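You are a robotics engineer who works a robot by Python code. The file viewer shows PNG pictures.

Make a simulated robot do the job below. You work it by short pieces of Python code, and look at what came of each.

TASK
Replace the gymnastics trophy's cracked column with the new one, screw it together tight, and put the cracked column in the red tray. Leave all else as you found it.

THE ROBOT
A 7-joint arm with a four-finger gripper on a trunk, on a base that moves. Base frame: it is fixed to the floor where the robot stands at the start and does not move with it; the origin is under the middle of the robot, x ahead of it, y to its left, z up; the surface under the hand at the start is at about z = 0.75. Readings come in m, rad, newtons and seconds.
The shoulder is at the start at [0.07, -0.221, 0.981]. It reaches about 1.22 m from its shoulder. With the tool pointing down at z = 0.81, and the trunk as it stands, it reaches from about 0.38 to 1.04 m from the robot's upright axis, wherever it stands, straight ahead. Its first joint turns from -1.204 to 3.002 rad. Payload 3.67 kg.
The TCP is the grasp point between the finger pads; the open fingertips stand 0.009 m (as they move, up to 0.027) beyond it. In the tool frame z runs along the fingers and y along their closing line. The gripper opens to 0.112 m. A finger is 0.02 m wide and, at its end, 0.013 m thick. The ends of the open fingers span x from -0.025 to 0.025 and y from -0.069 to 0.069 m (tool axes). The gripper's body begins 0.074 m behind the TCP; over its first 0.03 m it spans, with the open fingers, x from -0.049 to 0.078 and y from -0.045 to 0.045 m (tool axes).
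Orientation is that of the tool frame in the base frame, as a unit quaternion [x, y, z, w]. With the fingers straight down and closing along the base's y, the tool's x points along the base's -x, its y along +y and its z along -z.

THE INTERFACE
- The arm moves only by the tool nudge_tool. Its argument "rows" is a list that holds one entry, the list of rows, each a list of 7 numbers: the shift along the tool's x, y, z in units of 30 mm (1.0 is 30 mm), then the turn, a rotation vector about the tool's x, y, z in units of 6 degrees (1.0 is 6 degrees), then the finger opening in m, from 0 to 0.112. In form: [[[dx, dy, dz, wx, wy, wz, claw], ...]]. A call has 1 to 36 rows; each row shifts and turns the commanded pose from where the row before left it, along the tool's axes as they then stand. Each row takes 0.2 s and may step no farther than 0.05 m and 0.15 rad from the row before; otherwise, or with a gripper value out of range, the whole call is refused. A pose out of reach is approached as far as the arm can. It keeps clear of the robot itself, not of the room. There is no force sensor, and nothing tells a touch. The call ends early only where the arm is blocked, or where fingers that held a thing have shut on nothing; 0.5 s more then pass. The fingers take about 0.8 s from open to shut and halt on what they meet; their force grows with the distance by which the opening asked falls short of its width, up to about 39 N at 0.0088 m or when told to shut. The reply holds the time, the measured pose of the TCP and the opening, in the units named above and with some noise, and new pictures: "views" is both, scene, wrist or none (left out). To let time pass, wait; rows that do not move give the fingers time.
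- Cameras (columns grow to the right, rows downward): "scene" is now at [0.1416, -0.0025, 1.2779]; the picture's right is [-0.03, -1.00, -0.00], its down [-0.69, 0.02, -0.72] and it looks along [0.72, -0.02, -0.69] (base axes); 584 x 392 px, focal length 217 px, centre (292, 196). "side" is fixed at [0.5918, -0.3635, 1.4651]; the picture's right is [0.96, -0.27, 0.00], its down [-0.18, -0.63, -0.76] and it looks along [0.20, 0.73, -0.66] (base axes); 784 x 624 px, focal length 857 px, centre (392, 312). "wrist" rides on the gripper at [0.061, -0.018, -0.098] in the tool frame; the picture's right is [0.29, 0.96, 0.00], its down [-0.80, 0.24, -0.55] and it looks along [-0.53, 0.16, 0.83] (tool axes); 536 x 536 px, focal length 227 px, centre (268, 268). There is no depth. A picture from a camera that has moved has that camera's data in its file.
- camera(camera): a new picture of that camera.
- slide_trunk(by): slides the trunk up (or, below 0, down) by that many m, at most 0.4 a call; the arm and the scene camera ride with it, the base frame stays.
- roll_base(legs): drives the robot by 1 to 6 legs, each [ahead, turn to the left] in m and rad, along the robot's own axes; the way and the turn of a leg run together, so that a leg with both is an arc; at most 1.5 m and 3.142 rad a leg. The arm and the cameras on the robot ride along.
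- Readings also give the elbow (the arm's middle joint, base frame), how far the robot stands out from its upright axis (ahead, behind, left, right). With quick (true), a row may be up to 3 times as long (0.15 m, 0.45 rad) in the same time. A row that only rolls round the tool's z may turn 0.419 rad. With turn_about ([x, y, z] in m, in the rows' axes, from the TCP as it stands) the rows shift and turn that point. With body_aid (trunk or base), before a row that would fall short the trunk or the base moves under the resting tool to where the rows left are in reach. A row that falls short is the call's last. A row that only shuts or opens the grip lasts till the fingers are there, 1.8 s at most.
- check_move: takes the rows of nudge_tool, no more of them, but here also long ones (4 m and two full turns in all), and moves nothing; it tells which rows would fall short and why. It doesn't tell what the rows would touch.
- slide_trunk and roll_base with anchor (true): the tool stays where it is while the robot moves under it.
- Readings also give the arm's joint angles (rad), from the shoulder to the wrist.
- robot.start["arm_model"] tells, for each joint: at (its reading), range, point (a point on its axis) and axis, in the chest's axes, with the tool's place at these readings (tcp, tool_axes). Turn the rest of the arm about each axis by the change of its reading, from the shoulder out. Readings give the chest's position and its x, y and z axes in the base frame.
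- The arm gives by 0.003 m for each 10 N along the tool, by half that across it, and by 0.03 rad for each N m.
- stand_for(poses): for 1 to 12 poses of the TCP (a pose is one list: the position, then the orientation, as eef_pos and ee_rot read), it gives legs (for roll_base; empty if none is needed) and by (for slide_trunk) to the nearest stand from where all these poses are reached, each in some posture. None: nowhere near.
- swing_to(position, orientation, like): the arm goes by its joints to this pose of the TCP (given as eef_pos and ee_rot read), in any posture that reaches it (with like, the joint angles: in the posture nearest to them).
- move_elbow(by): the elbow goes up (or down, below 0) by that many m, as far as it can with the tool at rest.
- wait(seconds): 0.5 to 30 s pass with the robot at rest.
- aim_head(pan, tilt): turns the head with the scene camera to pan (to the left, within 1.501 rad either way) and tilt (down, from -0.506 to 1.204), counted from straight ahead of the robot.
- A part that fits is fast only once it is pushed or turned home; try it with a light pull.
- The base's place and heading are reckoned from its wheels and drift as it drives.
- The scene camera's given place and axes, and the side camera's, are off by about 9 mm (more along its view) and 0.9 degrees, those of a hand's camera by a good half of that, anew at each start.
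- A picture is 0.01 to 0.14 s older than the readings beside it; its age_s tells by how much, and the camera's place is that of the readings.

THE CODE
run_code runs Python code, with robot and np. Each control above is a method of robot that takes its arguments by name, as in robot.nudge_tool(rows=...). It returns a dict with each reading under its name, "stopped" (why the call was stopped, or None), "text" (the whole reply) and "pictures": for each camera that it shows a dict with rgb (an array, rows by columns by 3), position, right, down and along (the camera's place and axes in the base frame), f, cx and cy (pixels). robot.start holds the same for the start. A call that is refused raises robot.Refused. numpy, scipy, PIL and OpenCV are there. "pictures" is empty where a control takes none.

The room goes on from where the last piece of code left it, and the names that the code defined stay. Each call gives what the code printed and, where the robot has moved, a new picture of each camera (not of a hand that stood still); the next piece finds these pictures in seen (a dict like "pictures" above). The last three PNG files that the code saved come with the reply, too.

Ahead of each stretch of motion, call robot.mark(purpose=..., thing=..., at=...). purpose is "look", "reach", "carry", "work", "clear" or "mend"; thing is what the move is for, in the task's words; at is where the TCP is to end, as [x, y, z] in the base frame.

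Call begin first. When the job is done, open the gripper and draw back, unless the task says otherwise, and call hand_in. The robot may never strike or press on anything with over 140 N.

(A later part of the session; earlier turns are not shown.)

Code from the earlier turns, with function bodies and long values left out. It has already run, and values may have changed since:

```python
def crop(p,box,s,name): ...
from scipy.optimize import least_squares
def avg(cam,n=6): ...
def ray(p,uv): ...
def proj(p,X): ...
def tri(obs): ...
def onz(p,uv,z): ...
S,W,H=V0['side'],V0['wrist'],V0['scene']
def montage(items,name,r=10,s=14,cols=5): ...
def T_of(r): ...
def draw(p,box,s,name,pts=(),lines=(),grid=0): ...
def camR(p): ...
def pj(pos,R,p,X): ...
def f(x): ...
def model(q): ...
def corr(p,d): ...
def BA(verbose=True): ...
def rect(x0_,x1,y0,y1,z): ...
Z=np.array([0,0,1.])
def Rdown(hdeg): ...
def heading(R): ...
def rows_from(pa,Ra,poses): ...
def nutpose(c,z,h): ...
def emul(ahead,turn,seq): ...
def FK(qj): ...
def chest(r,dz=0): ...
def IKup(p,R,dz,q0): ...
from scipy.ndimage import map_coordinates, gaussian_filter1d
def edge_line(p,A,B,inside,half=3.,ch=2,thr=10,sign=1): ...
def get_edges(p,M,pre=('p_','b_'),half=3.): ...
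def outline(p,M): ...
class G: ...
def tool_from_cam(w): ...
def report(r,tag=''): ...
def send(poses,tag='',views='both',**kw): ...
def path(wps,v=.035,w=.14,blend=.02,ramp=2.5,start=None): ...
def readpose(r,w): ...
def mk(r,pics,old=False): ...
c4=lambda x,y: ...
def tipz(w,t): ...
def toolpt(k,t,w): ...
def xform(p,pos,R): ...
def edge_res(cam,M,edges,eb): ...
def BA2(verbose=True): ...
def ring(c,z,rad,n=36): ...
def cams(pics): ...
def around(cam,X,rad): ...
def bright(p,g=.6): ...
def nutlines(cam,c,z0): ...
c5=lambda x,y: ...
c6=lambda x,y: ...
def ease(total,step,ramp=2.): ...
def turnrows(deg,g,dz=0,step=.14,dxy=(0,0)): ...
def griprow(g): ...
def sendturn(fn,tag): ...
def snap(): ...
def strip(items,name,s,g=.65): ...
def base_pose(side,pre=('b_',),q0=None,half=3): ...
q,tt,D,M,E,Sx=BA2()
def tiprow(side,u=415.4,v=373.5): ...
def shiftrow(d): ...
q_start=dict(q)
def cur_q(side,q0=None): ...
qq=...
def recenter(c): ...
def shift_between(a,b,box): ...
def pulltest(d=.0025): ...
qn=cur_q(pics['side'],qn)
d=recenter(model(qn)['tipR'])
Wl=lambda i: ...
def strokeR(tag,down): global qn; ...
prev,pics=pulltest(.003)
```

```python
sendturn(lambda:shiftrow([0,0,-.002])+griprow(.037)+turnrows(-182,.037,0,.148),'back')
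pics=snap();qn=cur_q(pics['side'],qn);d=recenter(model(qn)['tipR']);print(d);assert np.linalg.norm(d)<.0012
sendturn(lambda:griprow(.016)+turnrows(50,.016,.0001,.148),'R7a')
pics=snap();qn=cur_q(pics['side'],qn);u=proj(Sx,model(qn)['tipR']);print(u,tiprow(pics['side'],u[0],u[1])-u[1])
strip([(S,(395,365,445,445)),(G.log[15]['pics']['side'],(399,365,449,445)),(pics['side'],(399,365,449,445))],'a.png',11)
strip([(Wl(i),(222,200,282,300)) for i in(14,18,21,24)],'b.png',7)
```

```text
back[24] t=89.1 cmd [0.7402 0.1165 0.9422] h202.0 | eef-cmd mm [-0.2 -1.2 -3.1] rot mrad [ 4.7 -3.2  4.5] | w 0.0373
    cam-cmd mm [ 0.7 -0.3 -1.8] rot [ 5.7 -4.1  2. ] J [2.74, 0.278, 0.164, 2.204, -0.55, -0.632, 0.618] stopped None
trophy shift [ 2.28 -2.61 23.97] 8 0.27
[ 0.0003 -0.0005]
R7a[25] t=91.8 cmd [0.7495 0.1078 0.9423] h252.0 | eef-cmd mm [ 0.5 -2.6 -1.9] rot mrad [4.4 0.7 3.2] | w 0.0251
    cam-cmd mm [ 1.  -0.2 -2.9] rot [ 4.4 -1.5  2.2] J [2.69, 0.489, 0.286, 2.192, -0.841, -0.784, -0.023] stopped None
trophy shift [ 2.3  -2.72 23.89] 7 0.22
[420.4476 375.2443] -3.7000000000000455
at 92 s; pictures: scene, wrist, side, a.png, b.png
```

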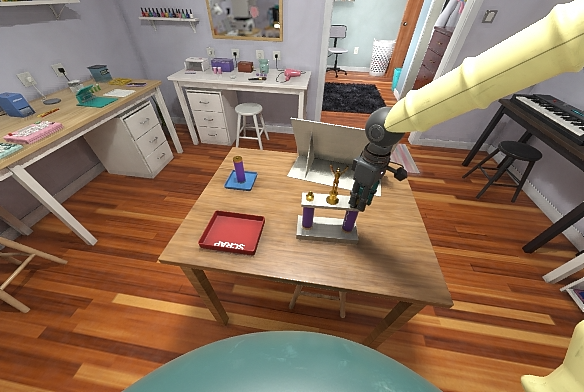

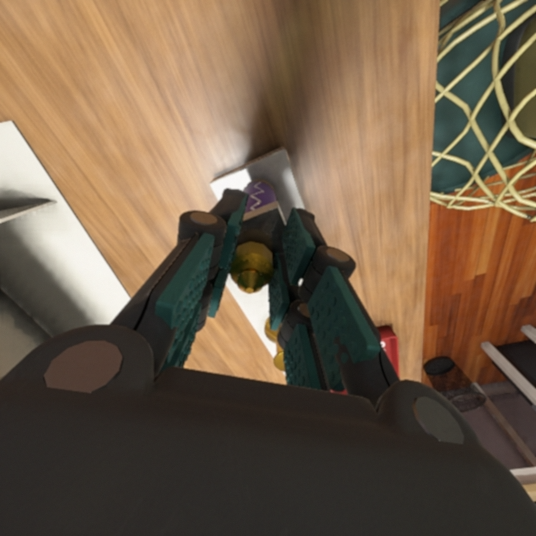

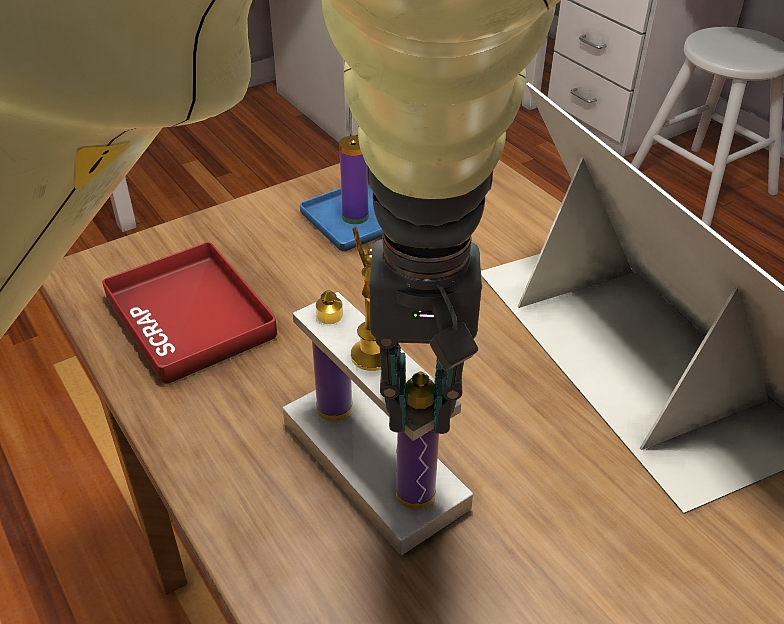

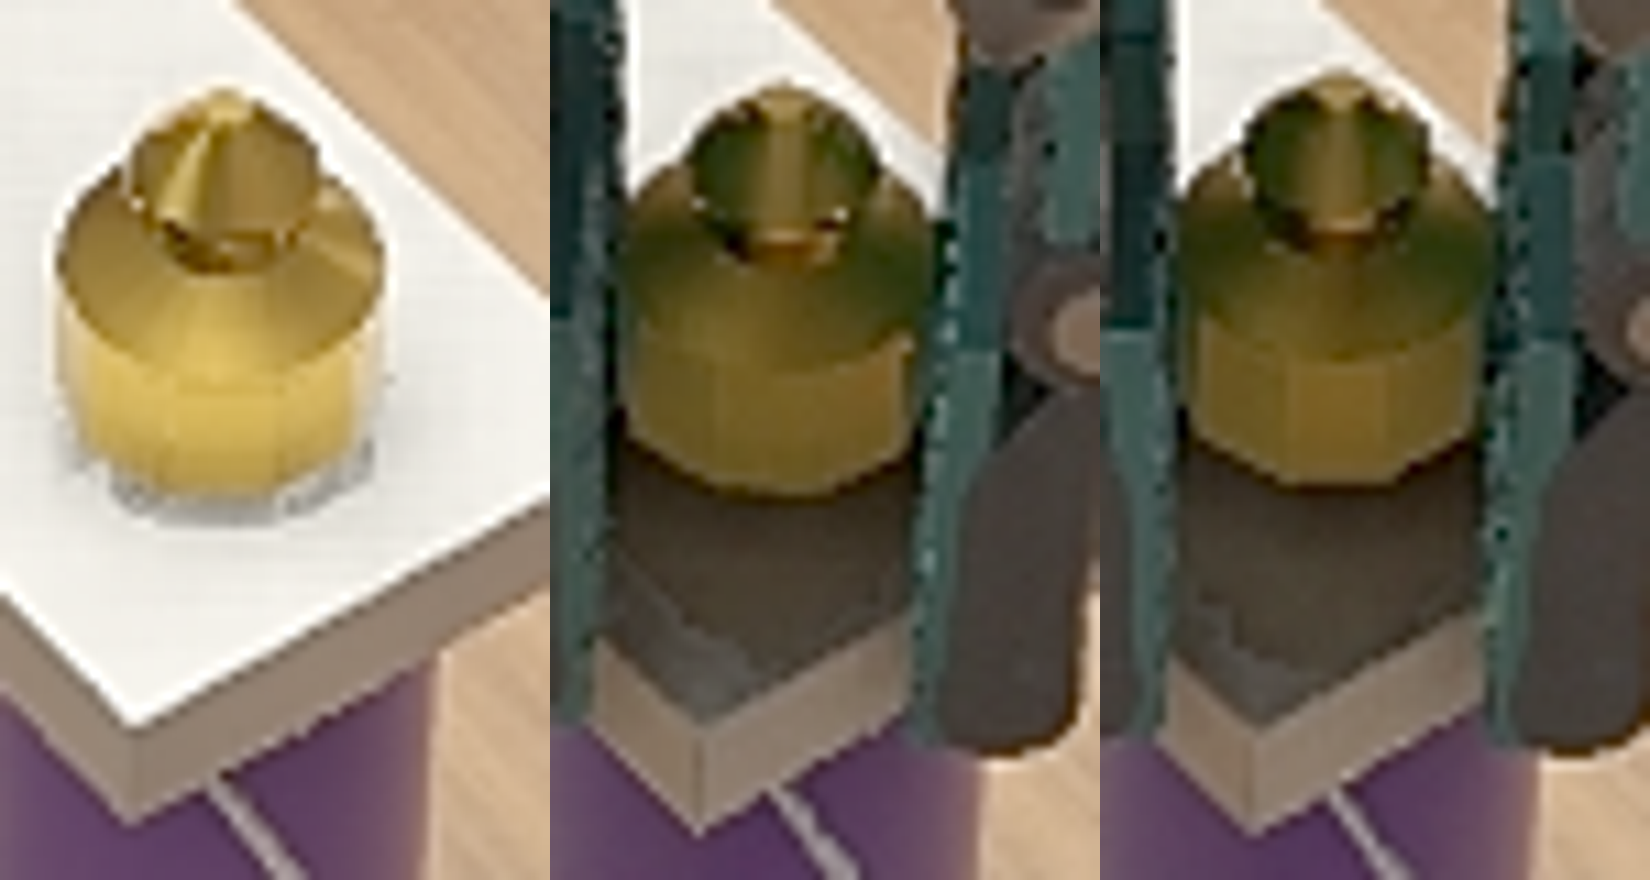

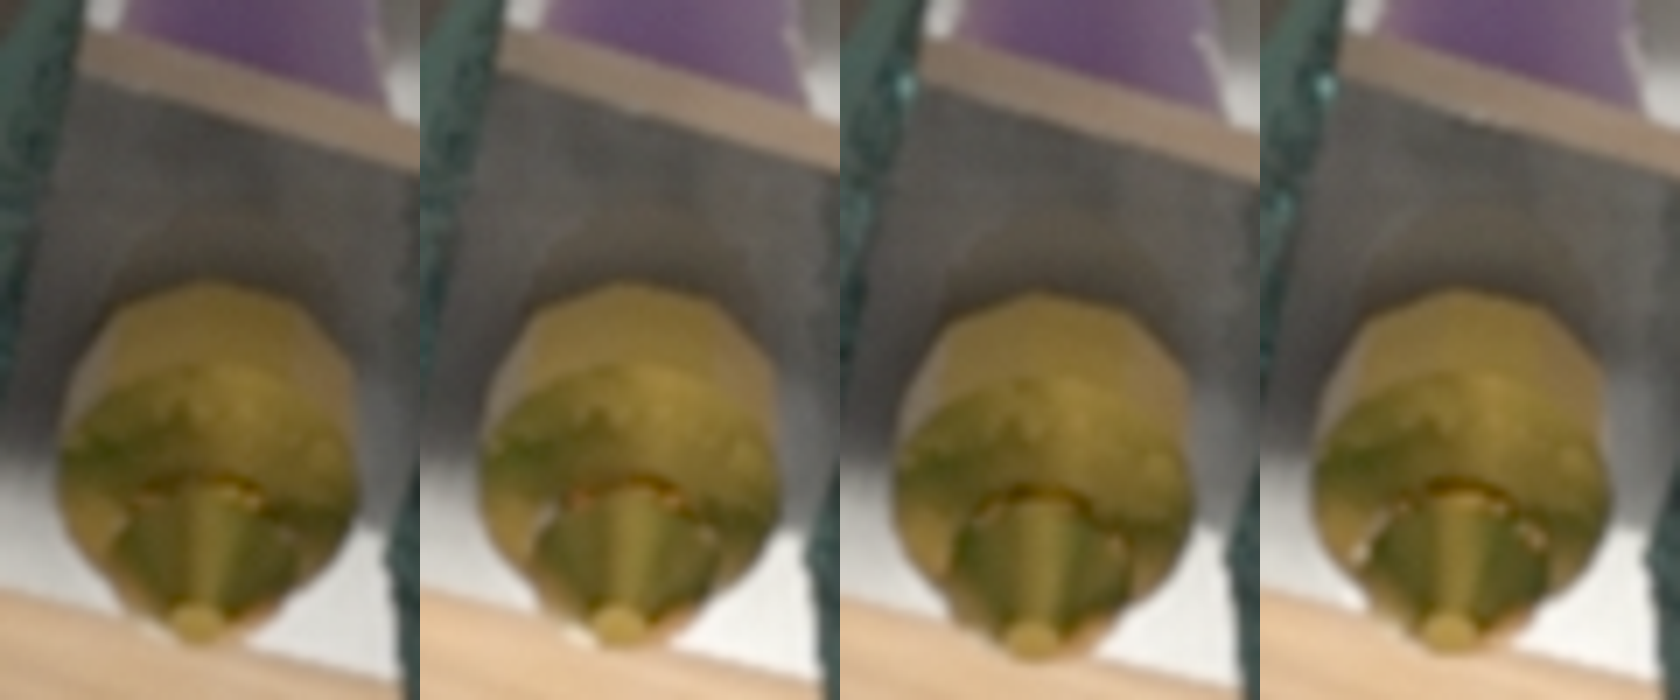

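```python
sendturn(lambda:turnrows(132,.016,.0005,.148),'R7')
prev,pics=pulltest(.0035)
print('nut',shift_between(prev['wrist'],pics['wrist'],(238,245,266,285)),'figure',shift_between(prev['wrist'],pics['wrist'],(70,190,170,260)))
```

```text
R7[26] t=95.7 cmd [0.7678 0.1282 0.9428] h24.0 | eef-cmd mm [-0.3 -1.4 -3.6] rot mrad [-2.  -0.4  2.2] | w 0.0251
    cam-cmd mm [ 0.1 -0.1 -1.8] rot [ 2.1 -0.2 -0.6] J [2.442, 0.784, 0.67, 2.133, -1.15, -1.124, -2.08] stopped None
pull[27] t=96.2 cmd [0.7678 0.1282 0.9463] h24.0 | eef-cmd mm [-0.3 -1.4 -7.1] rot mrad [-0.  -0.   0.2] | w 0.0251
    cam-cmd mm [ 0.2 -0.2 -5.2] rot [ 2.9  0.2 -1.4] J [2.442, 0.784, 0.668, 2.133, -1.15, -1.122, -2.08] stopped None
nut [-0.03  0.  ] figure [ 0.06 -0.18]
at 96 s; pictures: scene, wrist, side, b.png
```

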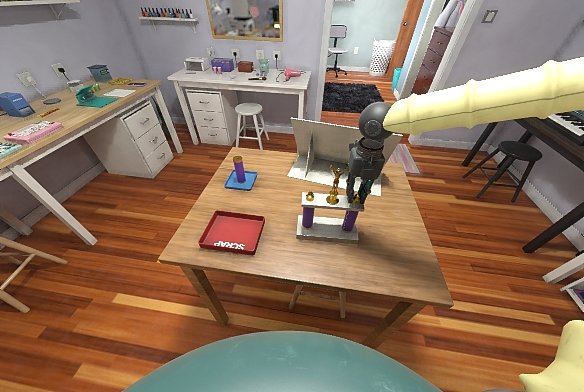

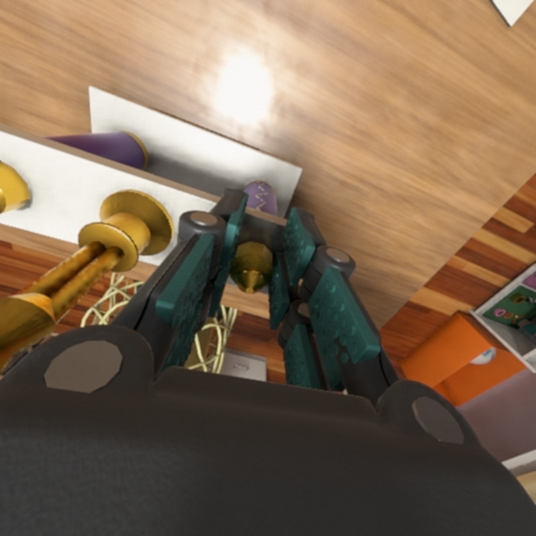

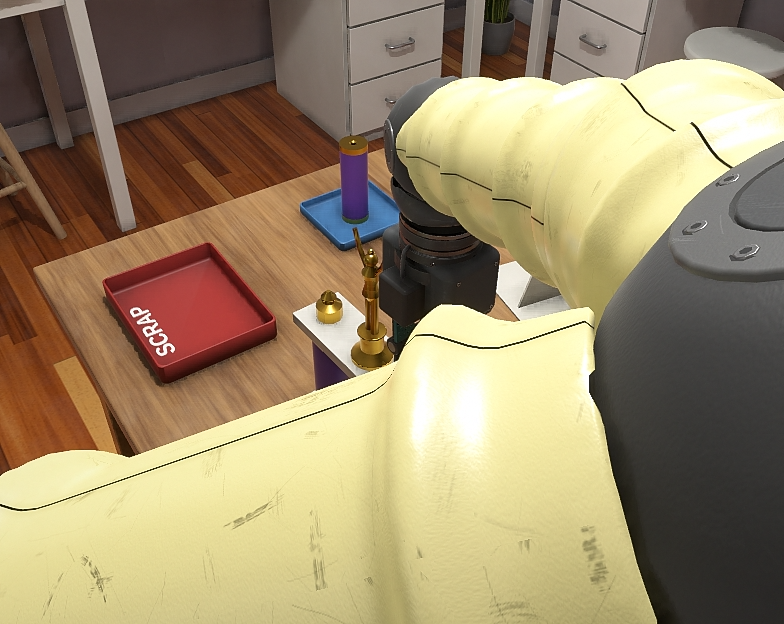

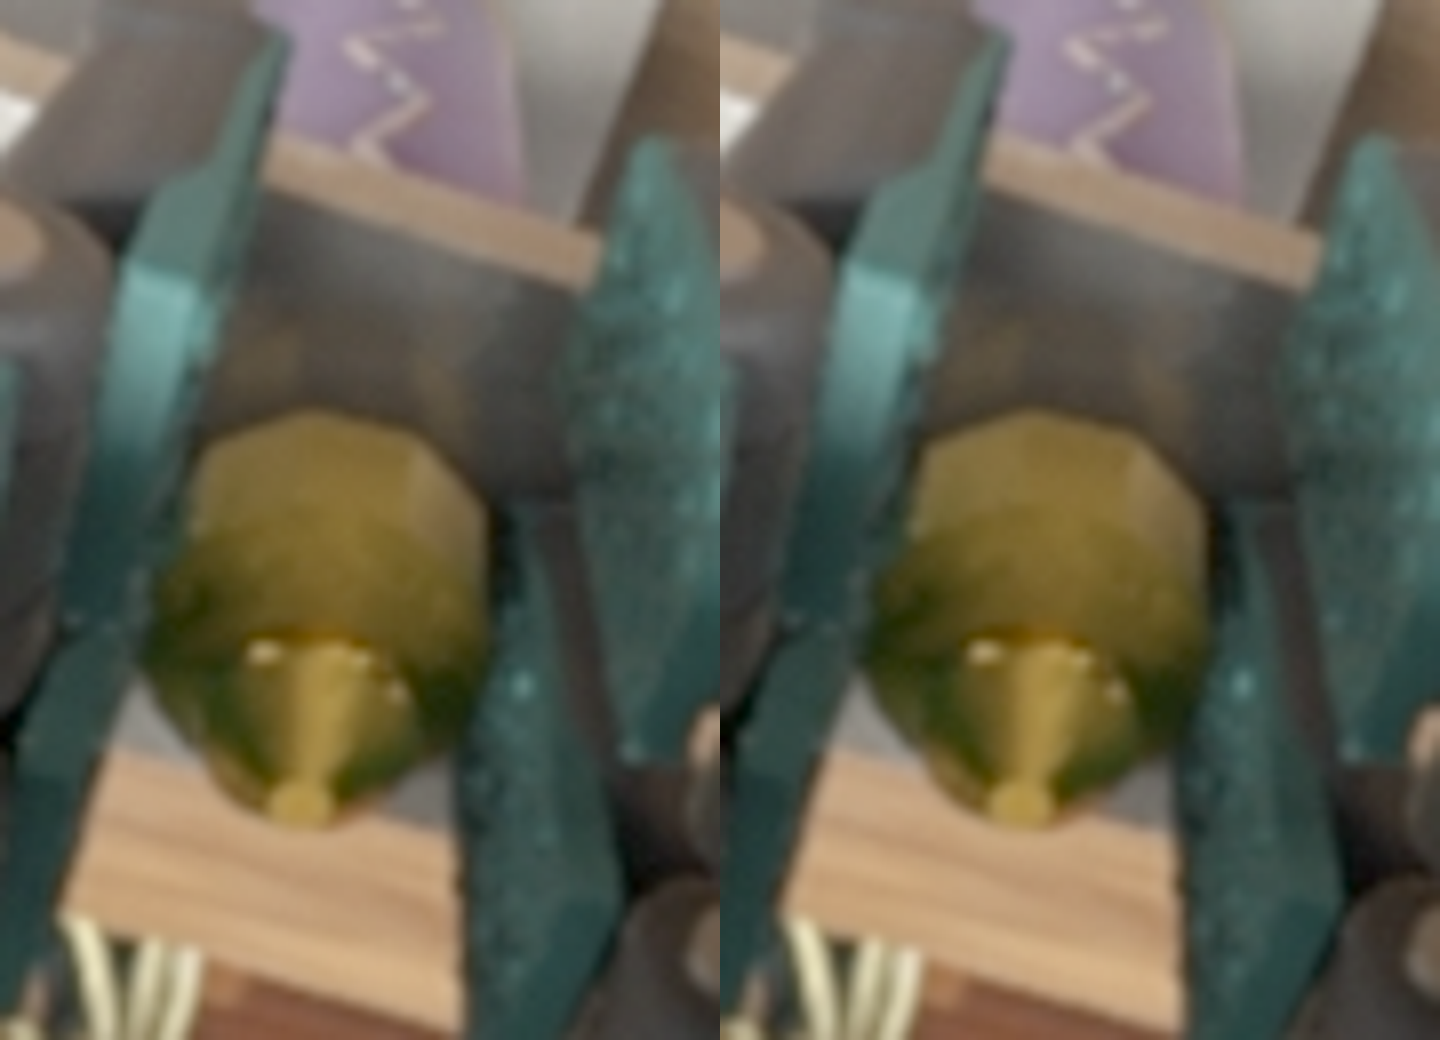

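```python
for i,l in enumerate(G.log):
    r=l['r'];cp,cR=chest(r);p,R,pts=FK(r['joint angles'])
    cz=tool_from_cam(r['pictures']['wrist'])[0][2] if 'wrist' in r['pictures'] else 0
    print(i,l['tag'],'cmd %.4f eef %.4f cam %.4f fk(rel) %.4f'%(l['p'][2],r['eef_pos'][2],cz,p[2]+1.0807),r['trunk travel left (down, up)'],r['chest position'][2],r['pictures']['wrist']['age_s'] if cz else '')
print(G.r['text'])
print(shift_between(G.r['pictures']['wrist'],seen['wrist'],(70,190,170,260)),tool_from_cam(seen['wrist'])[0])
for a,b in((19,22),(22,26),(18,21),(21,24)):
    print(a,b,'nut',shift_between(Wl(a),Wl(b),(243,280,258,293)),'plate edge',shift_between(Wl(a),Wl(b),(250,205,275,228)))
```

```text
0 pre cmd 0.9620 eef 0.9606 cam 0.9612 fk(rel) 1.0618 [-0.429, 0.411] 0.9803 0.04
1 trunk cmd 0.9620 eef 0.9582 cam 0.0000 fk(rel) 0.9616 [-0.529, 0.311] 1.0803 
2 elbow cmd 0.9620 eef 0.9602 cam 0.0000 fk(rel) 0.9614 [-0.529, 0.311] 1.0799 
3 elbow cmd 0.9620 eef 0.9610 cam 0.0000 fk(rel) 0.9604 [-0.529, 0.311] 1.0817 
4 atR cmd 0.9385 eef 0.9382 cam 0.9379 fk(rel) 0.9377 [-0.529, 0.311] 1.0817 0.027
5 R45 cmd 0.9388 eef 0.9385 cam 0.9384 fk(rel) 0.9386 [-0.529, 0.311] 1.0818 0.045
6 R1 cmd 0.9392 eef 0.9379 cam 0.9390 fk(rel) 0.9395 [-0.529, 0.311] 1.0786 0.047
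7 back cmd 0.9392 eef 0.9382 cam 0.9372 fk(rel) 0.9385 [-0.529, 0.311] 1.0808 0.033
8 R2a cmd 0.9394 eef 0.9393 cam 0.9382 fk(rel) 0.9390 [-0.529, 0.311] 1.0803 0.034
9 pull cmd 0.9419 eef 0.9393 cam 0.9381 fk(rel) 0.9400 [-0.529, 0.311] 1.0796 0.035
10 R2 cmd 0.9416 eef 0.9389 cam 0.9401 fk(rel) 0.9401 [-0.529, 0.311] 1.081 0.037
11 back cmd 0.9396 eef 0.9384 cam 0.9386 fk(rel) 0.9382 [-0.529, 0.311] 1.0812 0.022
12 R3 cmd 0.9399 eef 0.9398 cam 0.9397 fk(rel) 0.9377 [-0.529, 0.311] 1.0815 0.043
13 pull cmd 0.9424 eef 0.9398 cam 0.9397 fk(rel) 0.9384 [-0.529, 0.311] 1.0814 0.043
14 back cmd 0.9399 eef 0.9389 cam 0.9379 fk(rel) 0.9390 [-0.529, 0.311] 1.0802 0.046
15 R4a cmd 0.9400 eef 0.9404 cam 0.9396 fk(rel) 0.9393 [-0.529, 0.311] 1.0803 0.031
16 R4 cmd 0.9402 eef 0.9404 cam 0.9395 fk(rel) 0.9406 [-0.529, 0.311] 1.0799 0.05
17 pull cmd 0.9427 eef 0.9404 cam 0.9395 fk(rel) 0.9410 [-0.529, 0.311] 1.0806 0.05
18 back cmd 0.9402 eef 0.9383 cam 0.9388 fk(rel) 0.9398 [-0.529, 0.311] 1.0808 0.036
19 R5 cmd 0.9406 eef 0.9390 cam 0.9388 fk(rel) 0.9383 [-0.529, 0.311] 1.0808 0.039
20 pull cmd 0.9436 eef 0.9390 cam 0.9389 fk(rel) 0.9389 [-0.529, 0.311] 1.0806 0.023
21 back cmd 0.9409 eef 0.9389 cam 0.9386 fk(rel) 0.9394 [-0.529, 0.311] 1.0796 0.043
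22 R6 cmd 0.9412 eef 0.9387 cam 0.9394 fk(rel) 0.9390 [-0.529, 0.311] 1.0801 0.029
23 pull cmd 0.9442 eef 0.9387 cam 0.9393 fk(rel) 0.9390 [-0.529, 0.311] 1.0798 0.029
24 back cmd 0.9422 eef 0.9391 cam 0.9404 fk(rel) 0.9411 [-0.529, 0.311] 1.0797 0.032
25 R7a cmd 0.9423 eef 0.9404 cam 0.9394 fk(rel) 0.9400 [-0.529, 0.311] 1.0805 0.034
26 R7 cmd 0.9428 eef 0.9392 cam 0.9410 fk(rel) 0.9411 [-0.529, 0.311] 1.0801 0.036
27 pull cmd 0.9463 eef 0.9392 cam 0.9411 fk(rel) 0.9404 [-0.529, 0.311] 1.0799 0.036
clock: 96.2
eef_pos: [0.7675, 0.1268, 0.9392]
ee_rot: [0.978, 0.208, 0.0, 0.0]
gripper_width: 0.0251
joint angles: [2.442, 0.784, 0.668, 2.133, -1.15, -1.122, -2.08]
elbow: [0.6959, -0.3098, 1.3596]
joints allow a turn about the tool's z of: [5.76, -0.873]
trunk travel left (down, up): [-0.529, 0.311]
robot x, y, heading: [0.1214, 0.0332, 0.505]
stands out: [0.701, 0.28, 0.3, 0.669]
chest position: [0.121, 0.0317, 1.0799]
chest axes: [[0.8772, 0.4802, -0.0004], [-0.4802, 0.8772, 0.0004], [0.0006, -0.0002, 1.0]]
head pan, tilt: [-0.026, 0.764]
[0.01 0.  ] [0.768  0.128  0.9411]
19 22 nut [-0.2   1.92] plate edge [-0.45  0.91]
22 26 nut [-0.08 -1.1 ] plate edge [ 0.06 -0.45]
18 21 nut [-1.3   2.01] plate edge [-1.44  1.04]
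21 24 nut [-0.42 -1.15] plate edge [ 0.27 -0.37]
at 96 s; pictures: none, as the robot has not moved
```

```python
prev=G.log[-1]['pics']
send([(G.p+Z*.001*k,G.R,G.g) for k in(1,2,3,4)],'pull');pics=snap()
strip([(prev['wrist'],(212,190,302,320)),(pics['wrist'],(212,190,302,320))],'b.png',8)
print('nut',shift_between(prev['wrist'],pics['wrist'],(238,245,266,285)),'figure',shift_between(prev['wrist'],pics['wrist'],(70,190,170,260)),'side fig',shift_between(prev['side'],pics['side'],(348,225,378,330)),'side hand',shift_between(prev['side'],pics['side'],(390,225,500,290)))
```

```text
pull[28] t=97.3 cmd [0.7678 0.1282 0.9503] h24.0 | eef-cmd mm [ 0.5 -2.2 -7.3] rot mrad [-1.1 -4.3 -1.7] | w 0.0251
    cam-cmd mm [ 1.5  0.9 -7.7] rot [ 0.4 -5.7 -2.4] J [2.447, 0.78, 0.668, 2.131, -1.15, -1.126, -2.079] stopped None
nut [-0.22  0.12] figure [0.58 0.28] side fig [ 0.26 -1.55] side hand [ 0.7  -3.76]
at 97 s; pictures: scene, wrist, side, b.png
```

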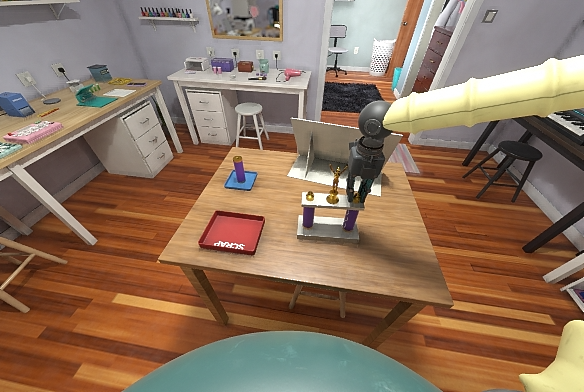

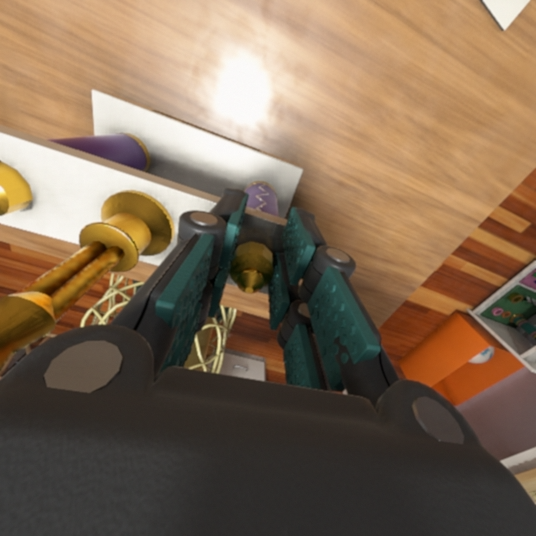

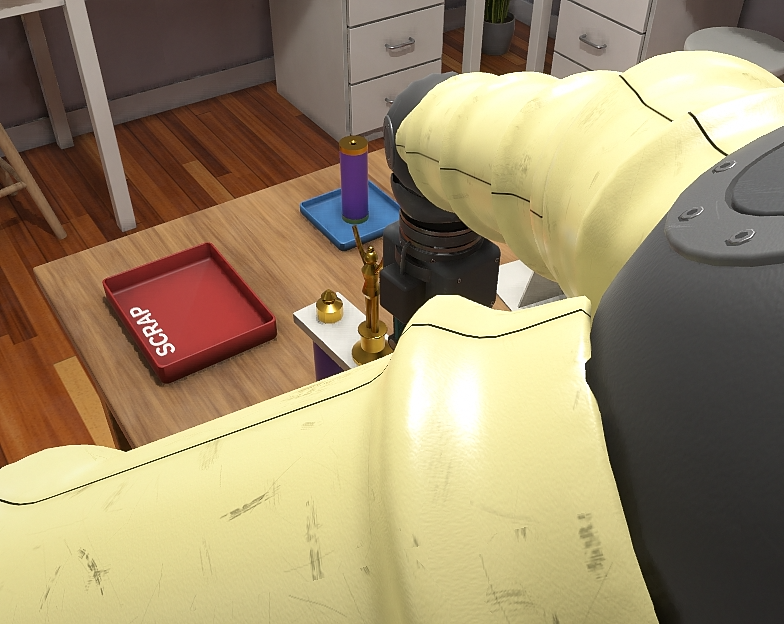

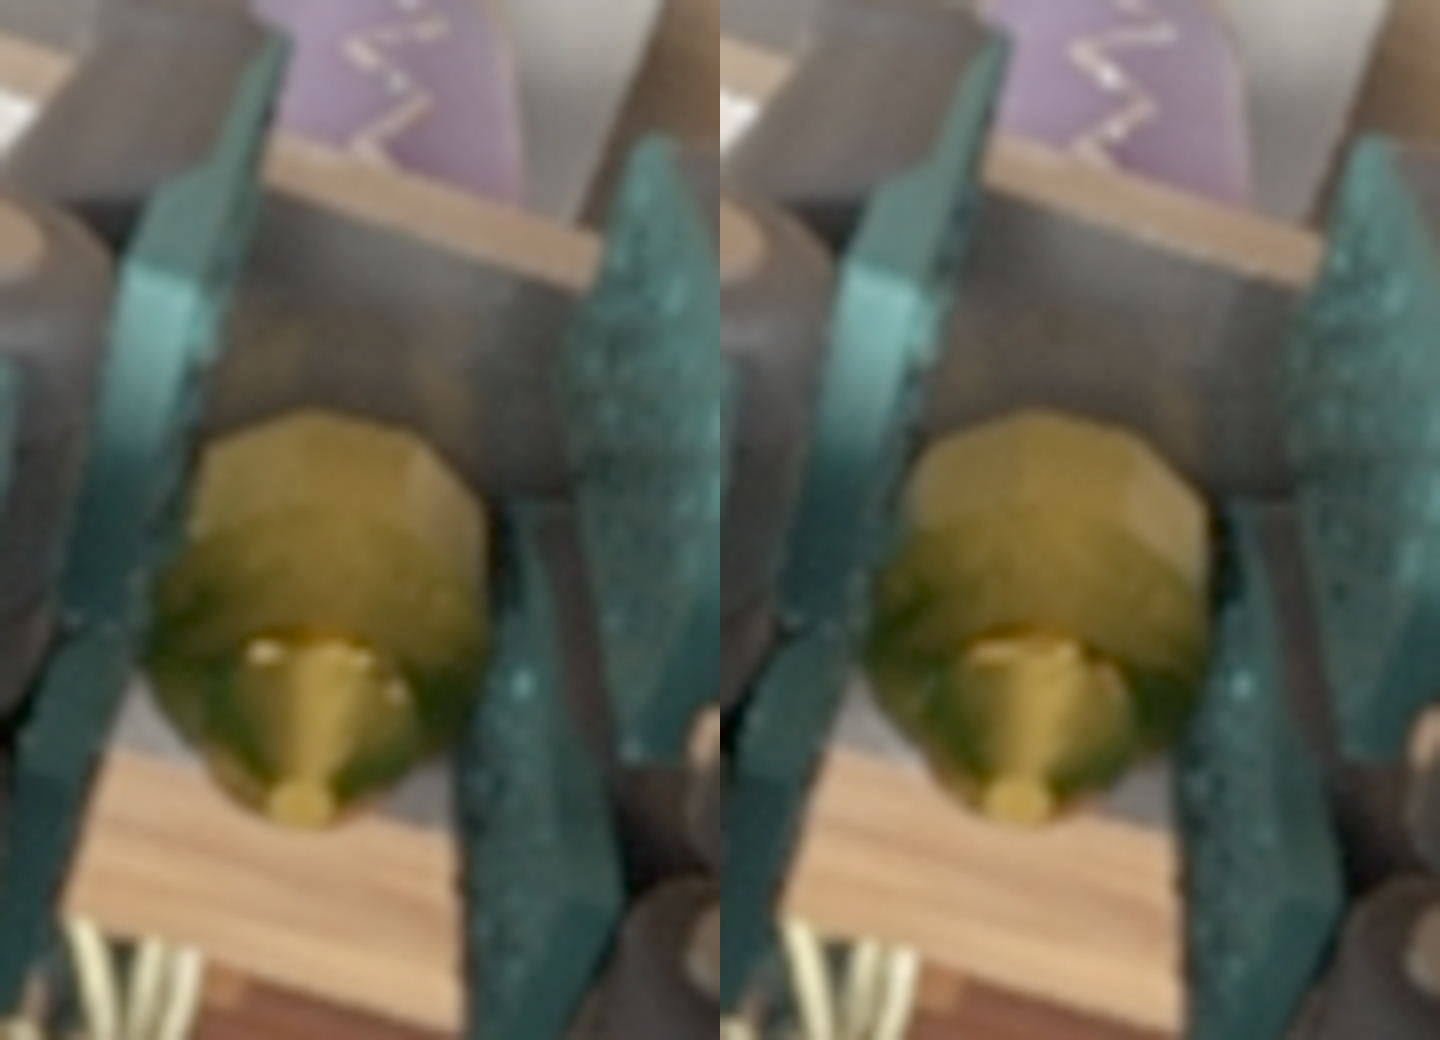

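```python
sendturn(lambda:sum([shiftrow([0,0,-.00125]) for k in range(6)],[])+griprow(.037)+turnrows(-132,.037,0,.148),'back')
pics=snap();qn=cur_q(pics['side'],qn);u=proj(Sx,model(qn)['tipR']);print(u,tiprow(pics['side'],u[0],u[1])-u[1]);print(recenter(model(qn)['tipR']))
strip([(G.log[15]['pics']['side'],(399,365,449,445)),(G.log[25]['pics']['side'],(399,365,449,445)),(pics['side'],(399,365,449,445))],'a.png',11)
```

```text
back[29] t=102.8 cmd [0.7495 0.1078 0.9428] h252.0 | eef-cmd mm [ 0.1 -2.3 -3.4] rot mrad [7.6 3.1 0.4] | w 0.0370
    cam-cmd mm [ 1.2 -1.1 -3.3] rot [ 5.6  0.3 -2.2] J [2.688, 0.501, 0.291, 2.192, -0.85, -0.789, -0.012] stopped None
trophy shift [ 3.68 -4.82 26.83] 7 0.28
[422.9124 376.5296] -3.8000000000000114
[ 0.0019 -0.0026]
at 103 s; pictures: scene, wrist, side, a.png
```

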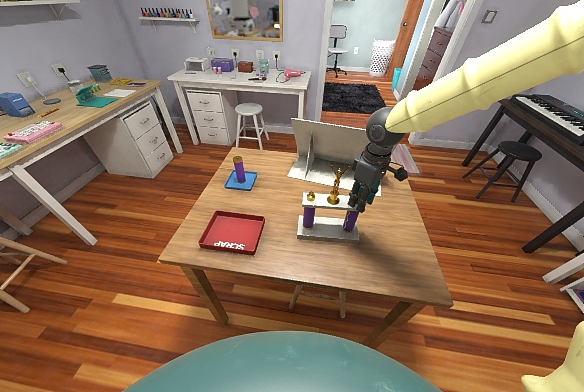

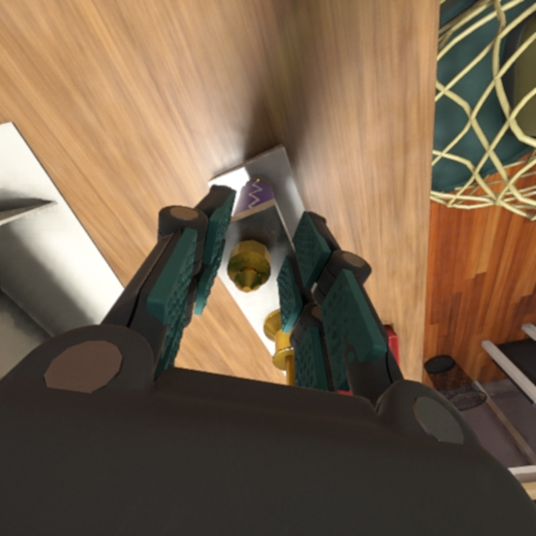

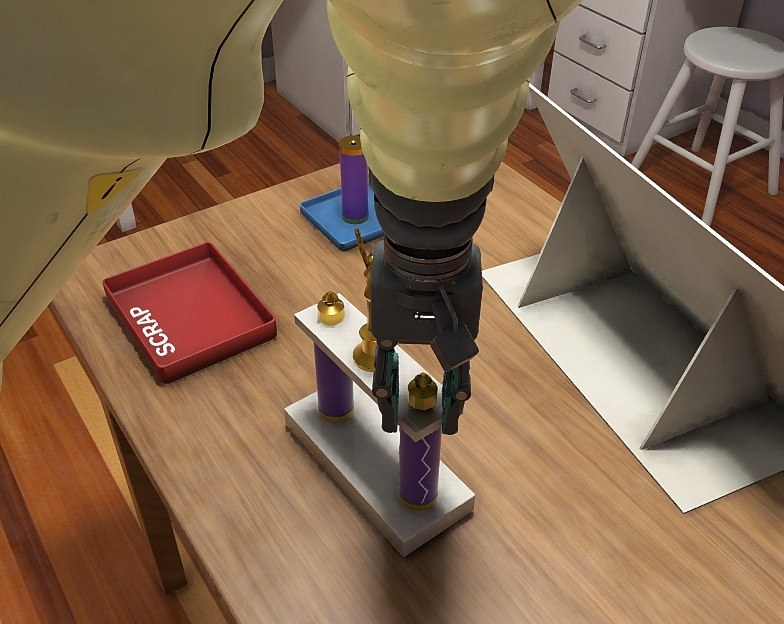

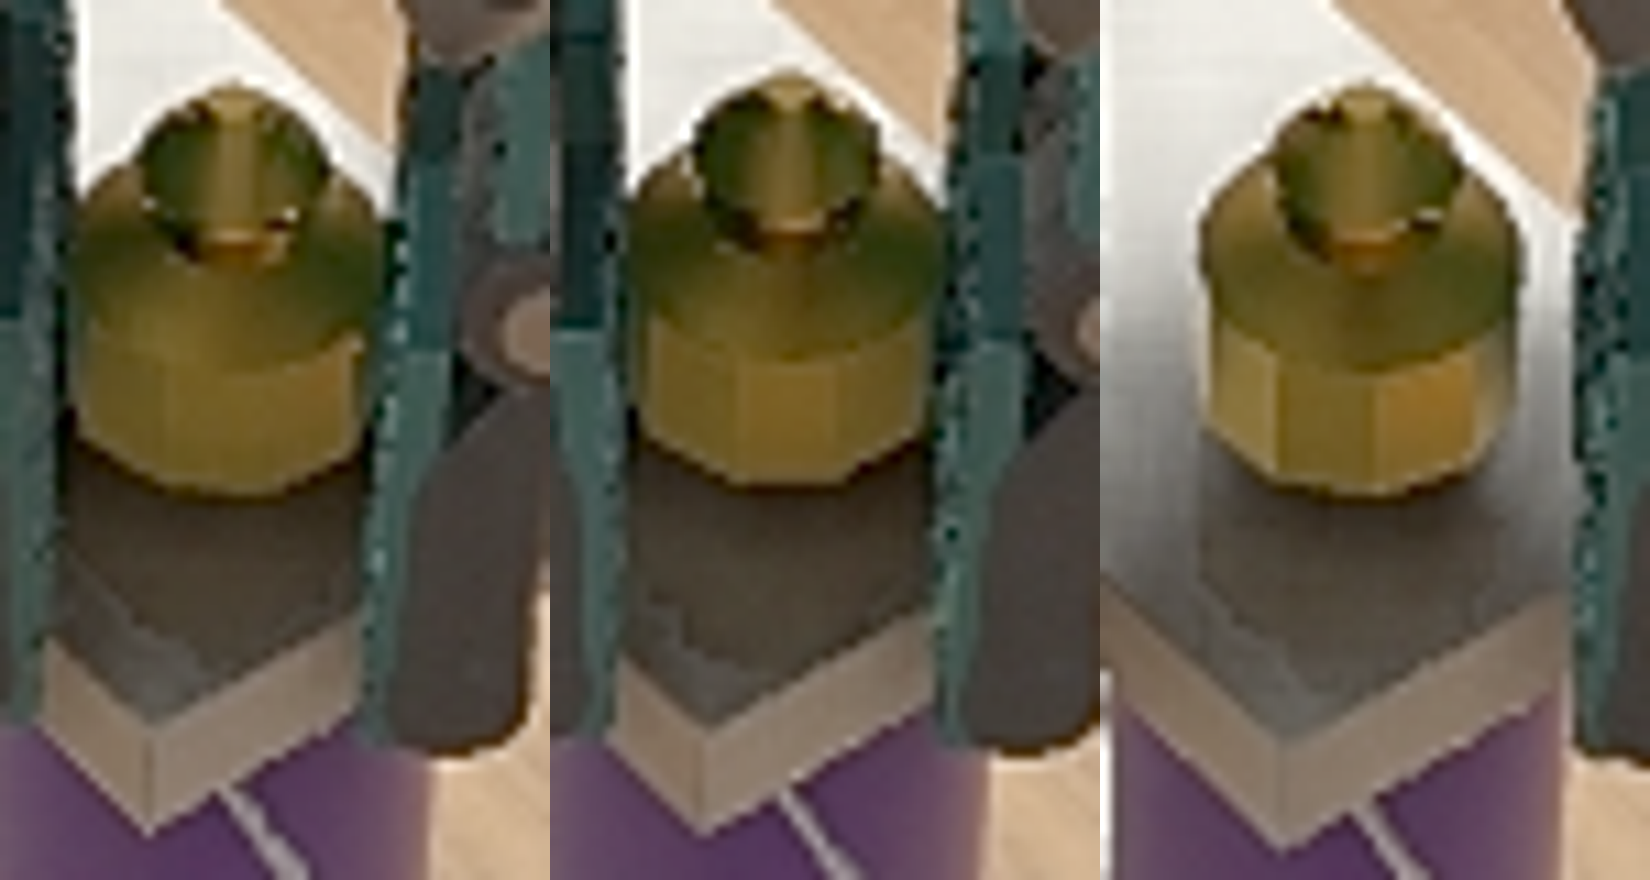

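```python
G.p=G.p+np.array([0,-.001,-.0025])
sendturn(lambda:turnrows(-50,.037,.0015,.148,recenter(model(qn)['tipR']))+griprow(.016)+turnrows(182,.016,.001,.148),'R8')
prev,pics=pulltest(.002)
print('nut',shift_between(prev['wrist'],pics['wrist'],(238,245,266,285)),'figure',shift_between(prev['wrist'],pics['wrist'],(70,190,170,260)))
a,b=26,30;print(a,b,'nut',shift_between(Wl(a),Wl(b),(243,280,258,293)),'plate edge',shift_between(Wl(a),Wl(b),(250,205,275,228)))
```

```text
R8[30] t=110.6 cmd [0.7697 0.1256 0.9428] h24.0 | eef-cmd mm [-0.8 -0.8 -1.6] rot mrad [1.1 4.3 4.1] | w 0.0252
    cam-cmd mm [ 0.1  0.3 -1.2] rot [3.  0.9 2.2] J [2.445, 0.787, 0.667, 2.129, -1.147, -1.126, -2.093] stopped None
pull[31] t=111.2 cmd [0.7697 0.1256 0.9448] h24.0 | eef-cmd mm [-0.6 -0.7 -3.6] rot mrad [3.1 4.7 4.1] | w 0.0252
    cam-cmd mm [ 0.3  0.4 -3.1] rot [3.3 1.8 2.8] J [2.445, 0.787, 0.667, 2.129, -1.147, -1.126, -2.094] stopped None
nut [-0.06  0.05] figure [ 0.06 -0.11]
26 30 nut [ 0.36 -1.3 ] plate edge [ 0.6  -1.21]
at 111 s; pictures: scene, wrist, side, b.png
```

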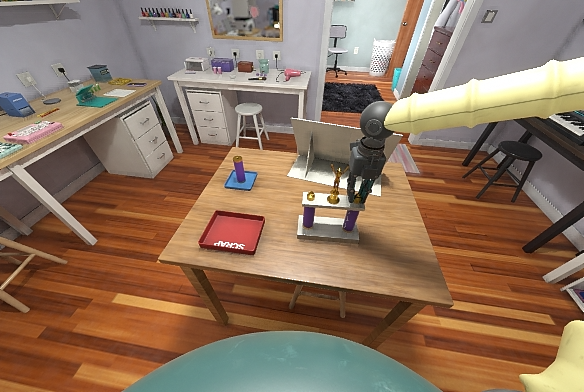

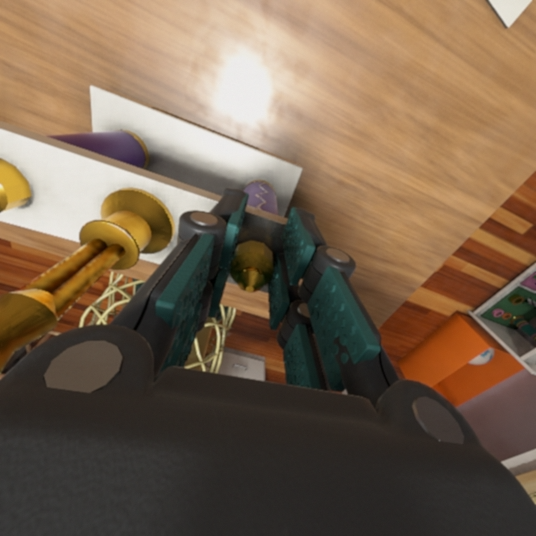

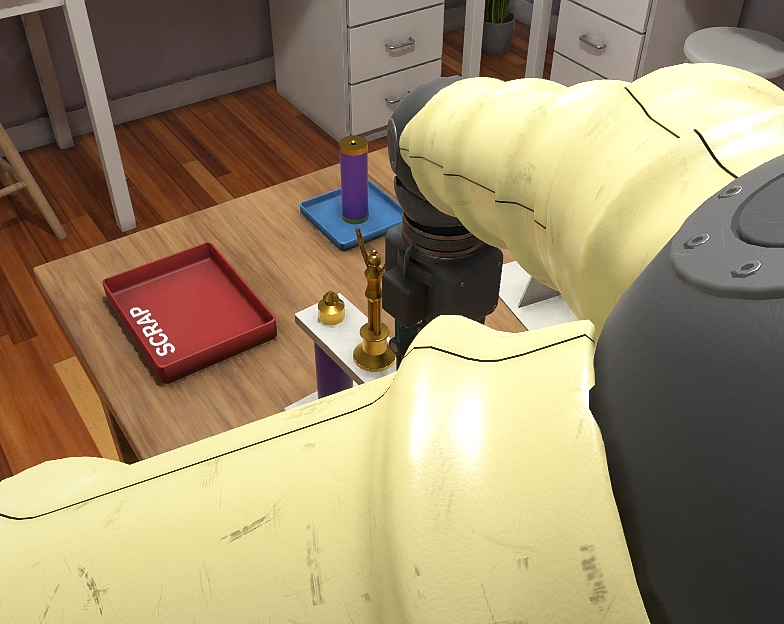

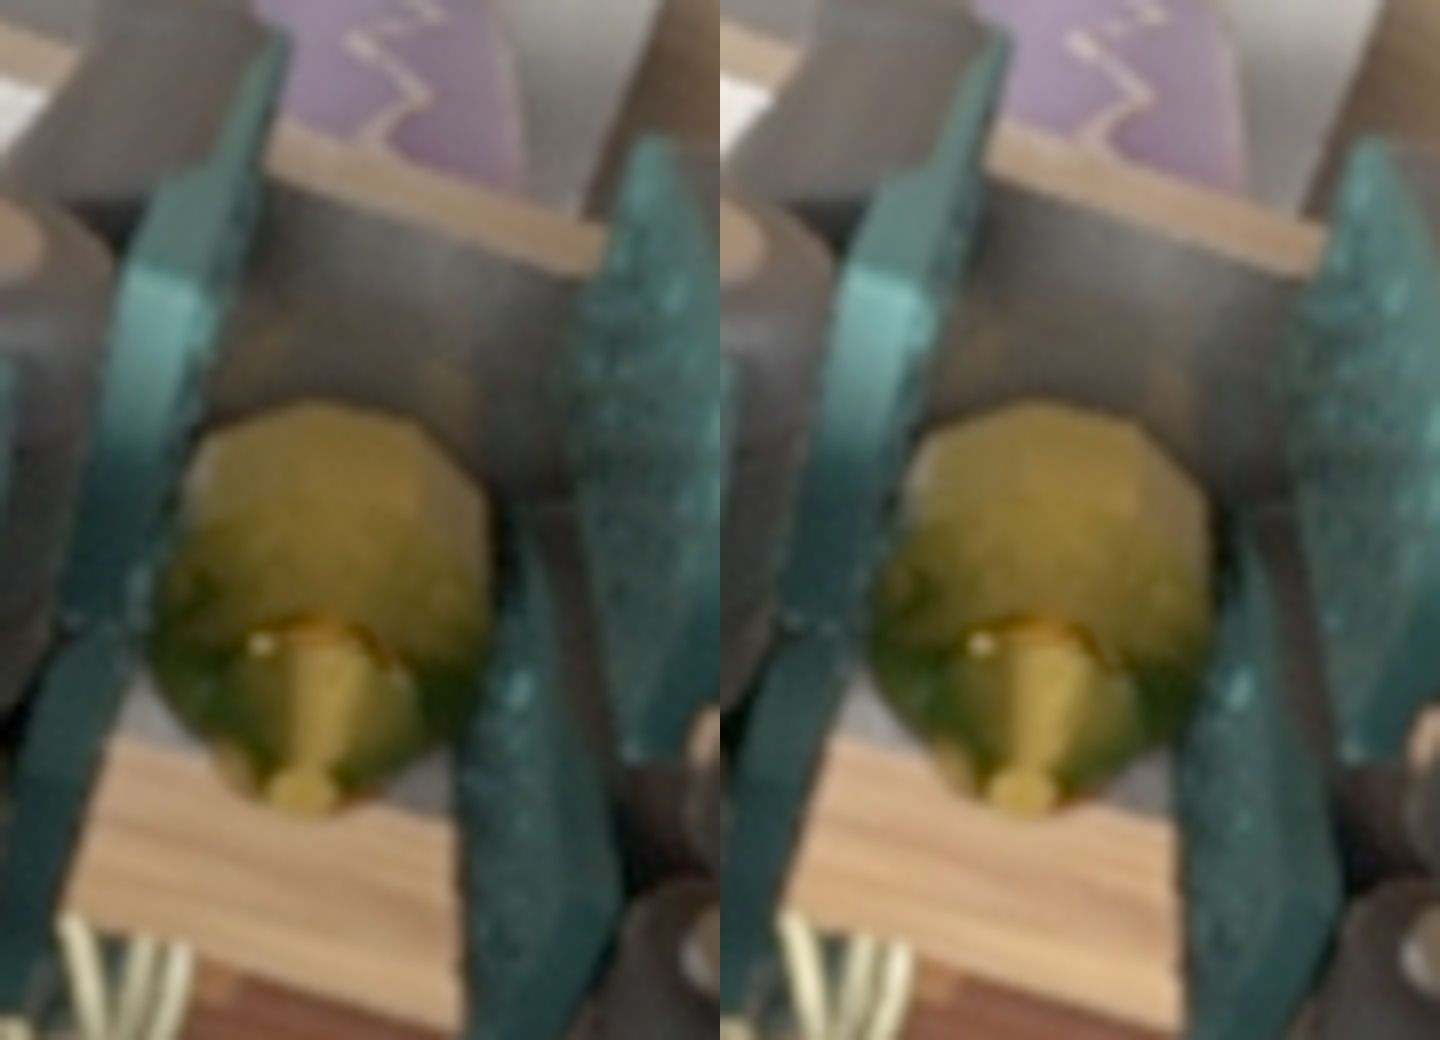

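```python
def wpose(w,qq,half=4,verbose=False):
    """wrist camera refined against the trophy's edges"""
    cam0=corr(w,D['W']);Mq=model(qq);cam=cam0
    for it in range(2):
        ed=get_edges(cam,Mq,half=half if it==0 else 2)
        f=lambda x:np.r_[edge_res(corr(cam0,x),Mq,ed,tt['ebW'])/.2,x[:3]/.003,x[3:]/.002]
        s=least_squares(f,np.zeros(6),x_scale=.001,loss='cauchy',f_scale=1.5);cam=corr(cam0,s.x)
    if verbose:print(len(ed),np.round(s.fun,1))
    return cam
def disc(w,uv0=(250,289),R_=3.8):
    im=np.asarray(w['rgb'],float);Y=(im[...,0]+im[...,1])/2-1.3*im[...,2];best=None;a=np.linspace(0,2*np.pi,40,endpoint=False)
    for du in np.arange(-5,5,.2):
        for dv in np.arange(-5,5,.2):
            u,v=uv0[0]+du,uv0[1]+dv
            sc=(map_coordinates(Y,[v-.5+(R_-1)*np.sin(a)*.85,u-.5+(R_-1)*np.cos(a)],order=1)-map_coordinates(Y,[v-.5+(R_+1)*np.sin(a)*.85,u-.5+(R_+1)*np.cos(a)],order=1)).mean()
            if best is None or sc>best[0]:best=(sc,u,v)
    return np.array(best[1:])
def axis_z(cam,uv,c):
    s=least_squares(lambda z:proj(cam,np.r_[c[:2],z])-uv,[c[2]],x_scale=.001);return s.x[0],s.fun
qs={}
for i,ref,turns in((4,4,0),(6,7,.46),(7,7,.46),(10,11,.96),(12,14,1.46),(14,14,1.46),(16,18,1.97),(18,18,1.97),(19,21,2.47),(21,21,2.47),(22,24,2.98),(24,24,2.98),(26,24,3.48),(30,29,3.99)):
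    if ref not in qs:qs[ref]=q_start if ref<8 else cur_q(G.log[ref]['pics']['side'],qq)
    cam=wpose(Wl(i),qs[ref]);uv=disc(Wl(i));z,e_=axis_z(cam,uv,model(qs[ref])['tipR']);print(i,turns,uv,'rise %.2f'%((z-q['ztip'])*1e3),e_)
```

```text
4 0 [251.4 288.8] rise -0.64 [-0.6331 -0.0528]
6 0.46 [249.4 290.4] rise -0.24 [-0.3698 -0.0404]
7 0.46 [253.2 288.6] rise -0.10 [-0.8774 -0.0702]
trophy shift [ 2.17 -2.07 21.14] 7 0.29
10 0.96 [250.4 287.6] rise 0.49 [-0.1356 -0.0137]
trophy shift [ 2.16 -2.21 22.27] 8 0.37
12 1.46 [249.8 288.8] rise 0.73 [-0.1906 -0.0204]
14 1.46 [250.8 289.4] rise 1.03 [-1.0212 -0.0999]
trophy shift [ 2.19 -2.29 22.18] 8 0.31
16 1.97 [250.  287.6] rise 1.07 [-0.2315 -0.0243]
18 1.97 [250.8 289.6] rise 1.40 [-0.9414 -0.0909]
trophy shift [ 2.22 -2.58 23.32] 8 0.27
19 2.47 [250.  289.6] rise 2.03 [-0.5414 -0.0575]
21 2.47 [250.  291.6] rise 1.77 [-0.438  -0.0401]
trophy shift [ 2.28 -2.61 23.96] 8 0.27
22 2.98 [250.  291.2] rise 2.20 [-1.357  -0.1513]
24 2.98 [249.2 290.6] rise 2.31 [0.0406 0.004 ]
26 3.48 [250.2 290.6] rise 2.76 [-0.5687 -0.0571]
trophy shift [ 3.69 -4.82 26.82] 7 0.28
30 3.99 [249.8 288.8] rise 3.02 [-0.0514 -0.0053]
at 111 s; pictures: none, as the robot has not moved
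```

```python
def rise(w,qq,key):
    cam=wpose(w,qq);uv=disc(w);z,e_=axis_z(cam,uv,model(qq)[key]);return (z-q['ztip'])*1e3+.6,uv
def zsync():
    p,R=readpose(G.r,G.r['pictures']['wrist']);return p[2]
turnsR=3.99;free=False
for k in range(3):
    dz=float(np.clip(.9382+turnsR*.00095-zsync(),-.0007,.0007))
    sendturn(lambda:shiftrow([0,0,-.002])+griprow(.037)+turnrows(-182,.037,dz,.148,recenter(model(qn)['tipR'])),'back')
    pics=snap();qn=cur_q(pics['side'],qn);d=recenter(model(qn)['tipR']);print(d,rise(pics['wrist'],qn,'tipR'));assert np.linalg.norm(d)<.0015
    sendturn(lambda:griprow(.016)+turnrows(182,.016,.0007,.148),'R');turnsR+=.505
    prev,pics=pulltest(.002)
    fs=shift_between(prev['wrist'],pics['wrist'],(70,190,170,260));print('turns',turnsR,'rise',rise(prev['wrist'],qn,'tipR'),'figure',fs)
    if np.linalg.norm(fs)>.8:free=True;break
print(free)
```

```text
back[32] t=117.0 cmd [0.7421 0.1139 0.9434] h202.0 | eef-cmd mm [-0.  -0.3 -3.6] rot mrad [ 6.7 -2.8 -3.7] | w 0.0373
    cam-cmd mm [ 0.6  1.1 -3.2] rot [ 5.3 -3.4 -5.8] J [2.735, 0.309, 0.18, 2.203, -0.599, -0.651, 0.663] stopped None
trophy shift [ 3.7  -4.79 27.14] 8 0.28
[0. 0.] (np.float64(3.9156576118301696), array([249.4, 290. ]))
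R[33] t=122.6 cmd [0.7697 0.1256 0.9441] h24.0 | eef-cmd mm [-0.6 -0.7 -3.7] rot mrad [-0.8  3.9  2.2] | w 0.0251
    cam-cmd mm [ 1.2  0.6 -3.6] rot [2.3 4.9 0.3] J [2.44, 0.789, 0.672, 2.128, -1.147, -1.131, -2.091] stopped None
pull[34] t=123.2 cmd [0.7697 0.1256 0.9461] h24.0 | eef-cmd mm [ 0.1 -0.8 -2.6] rot mrad [ 1.5  2.4 -1.7] | w 0.0251
    cam-cmd mm [ 0.5  2.3 -2.9] rot [ 4.8  3.  -2.4] J [2.443, 0.791, 0.672, 2.128, -1.147, -1.131, -2.087] stopped None
turns 4.495 rise (np.float64(4.512890017201853), array([249.8, 291. ])) figure [ 1.03 -0.85]
True
at 123 s; pictures: scene, wrist, side, b.png
```

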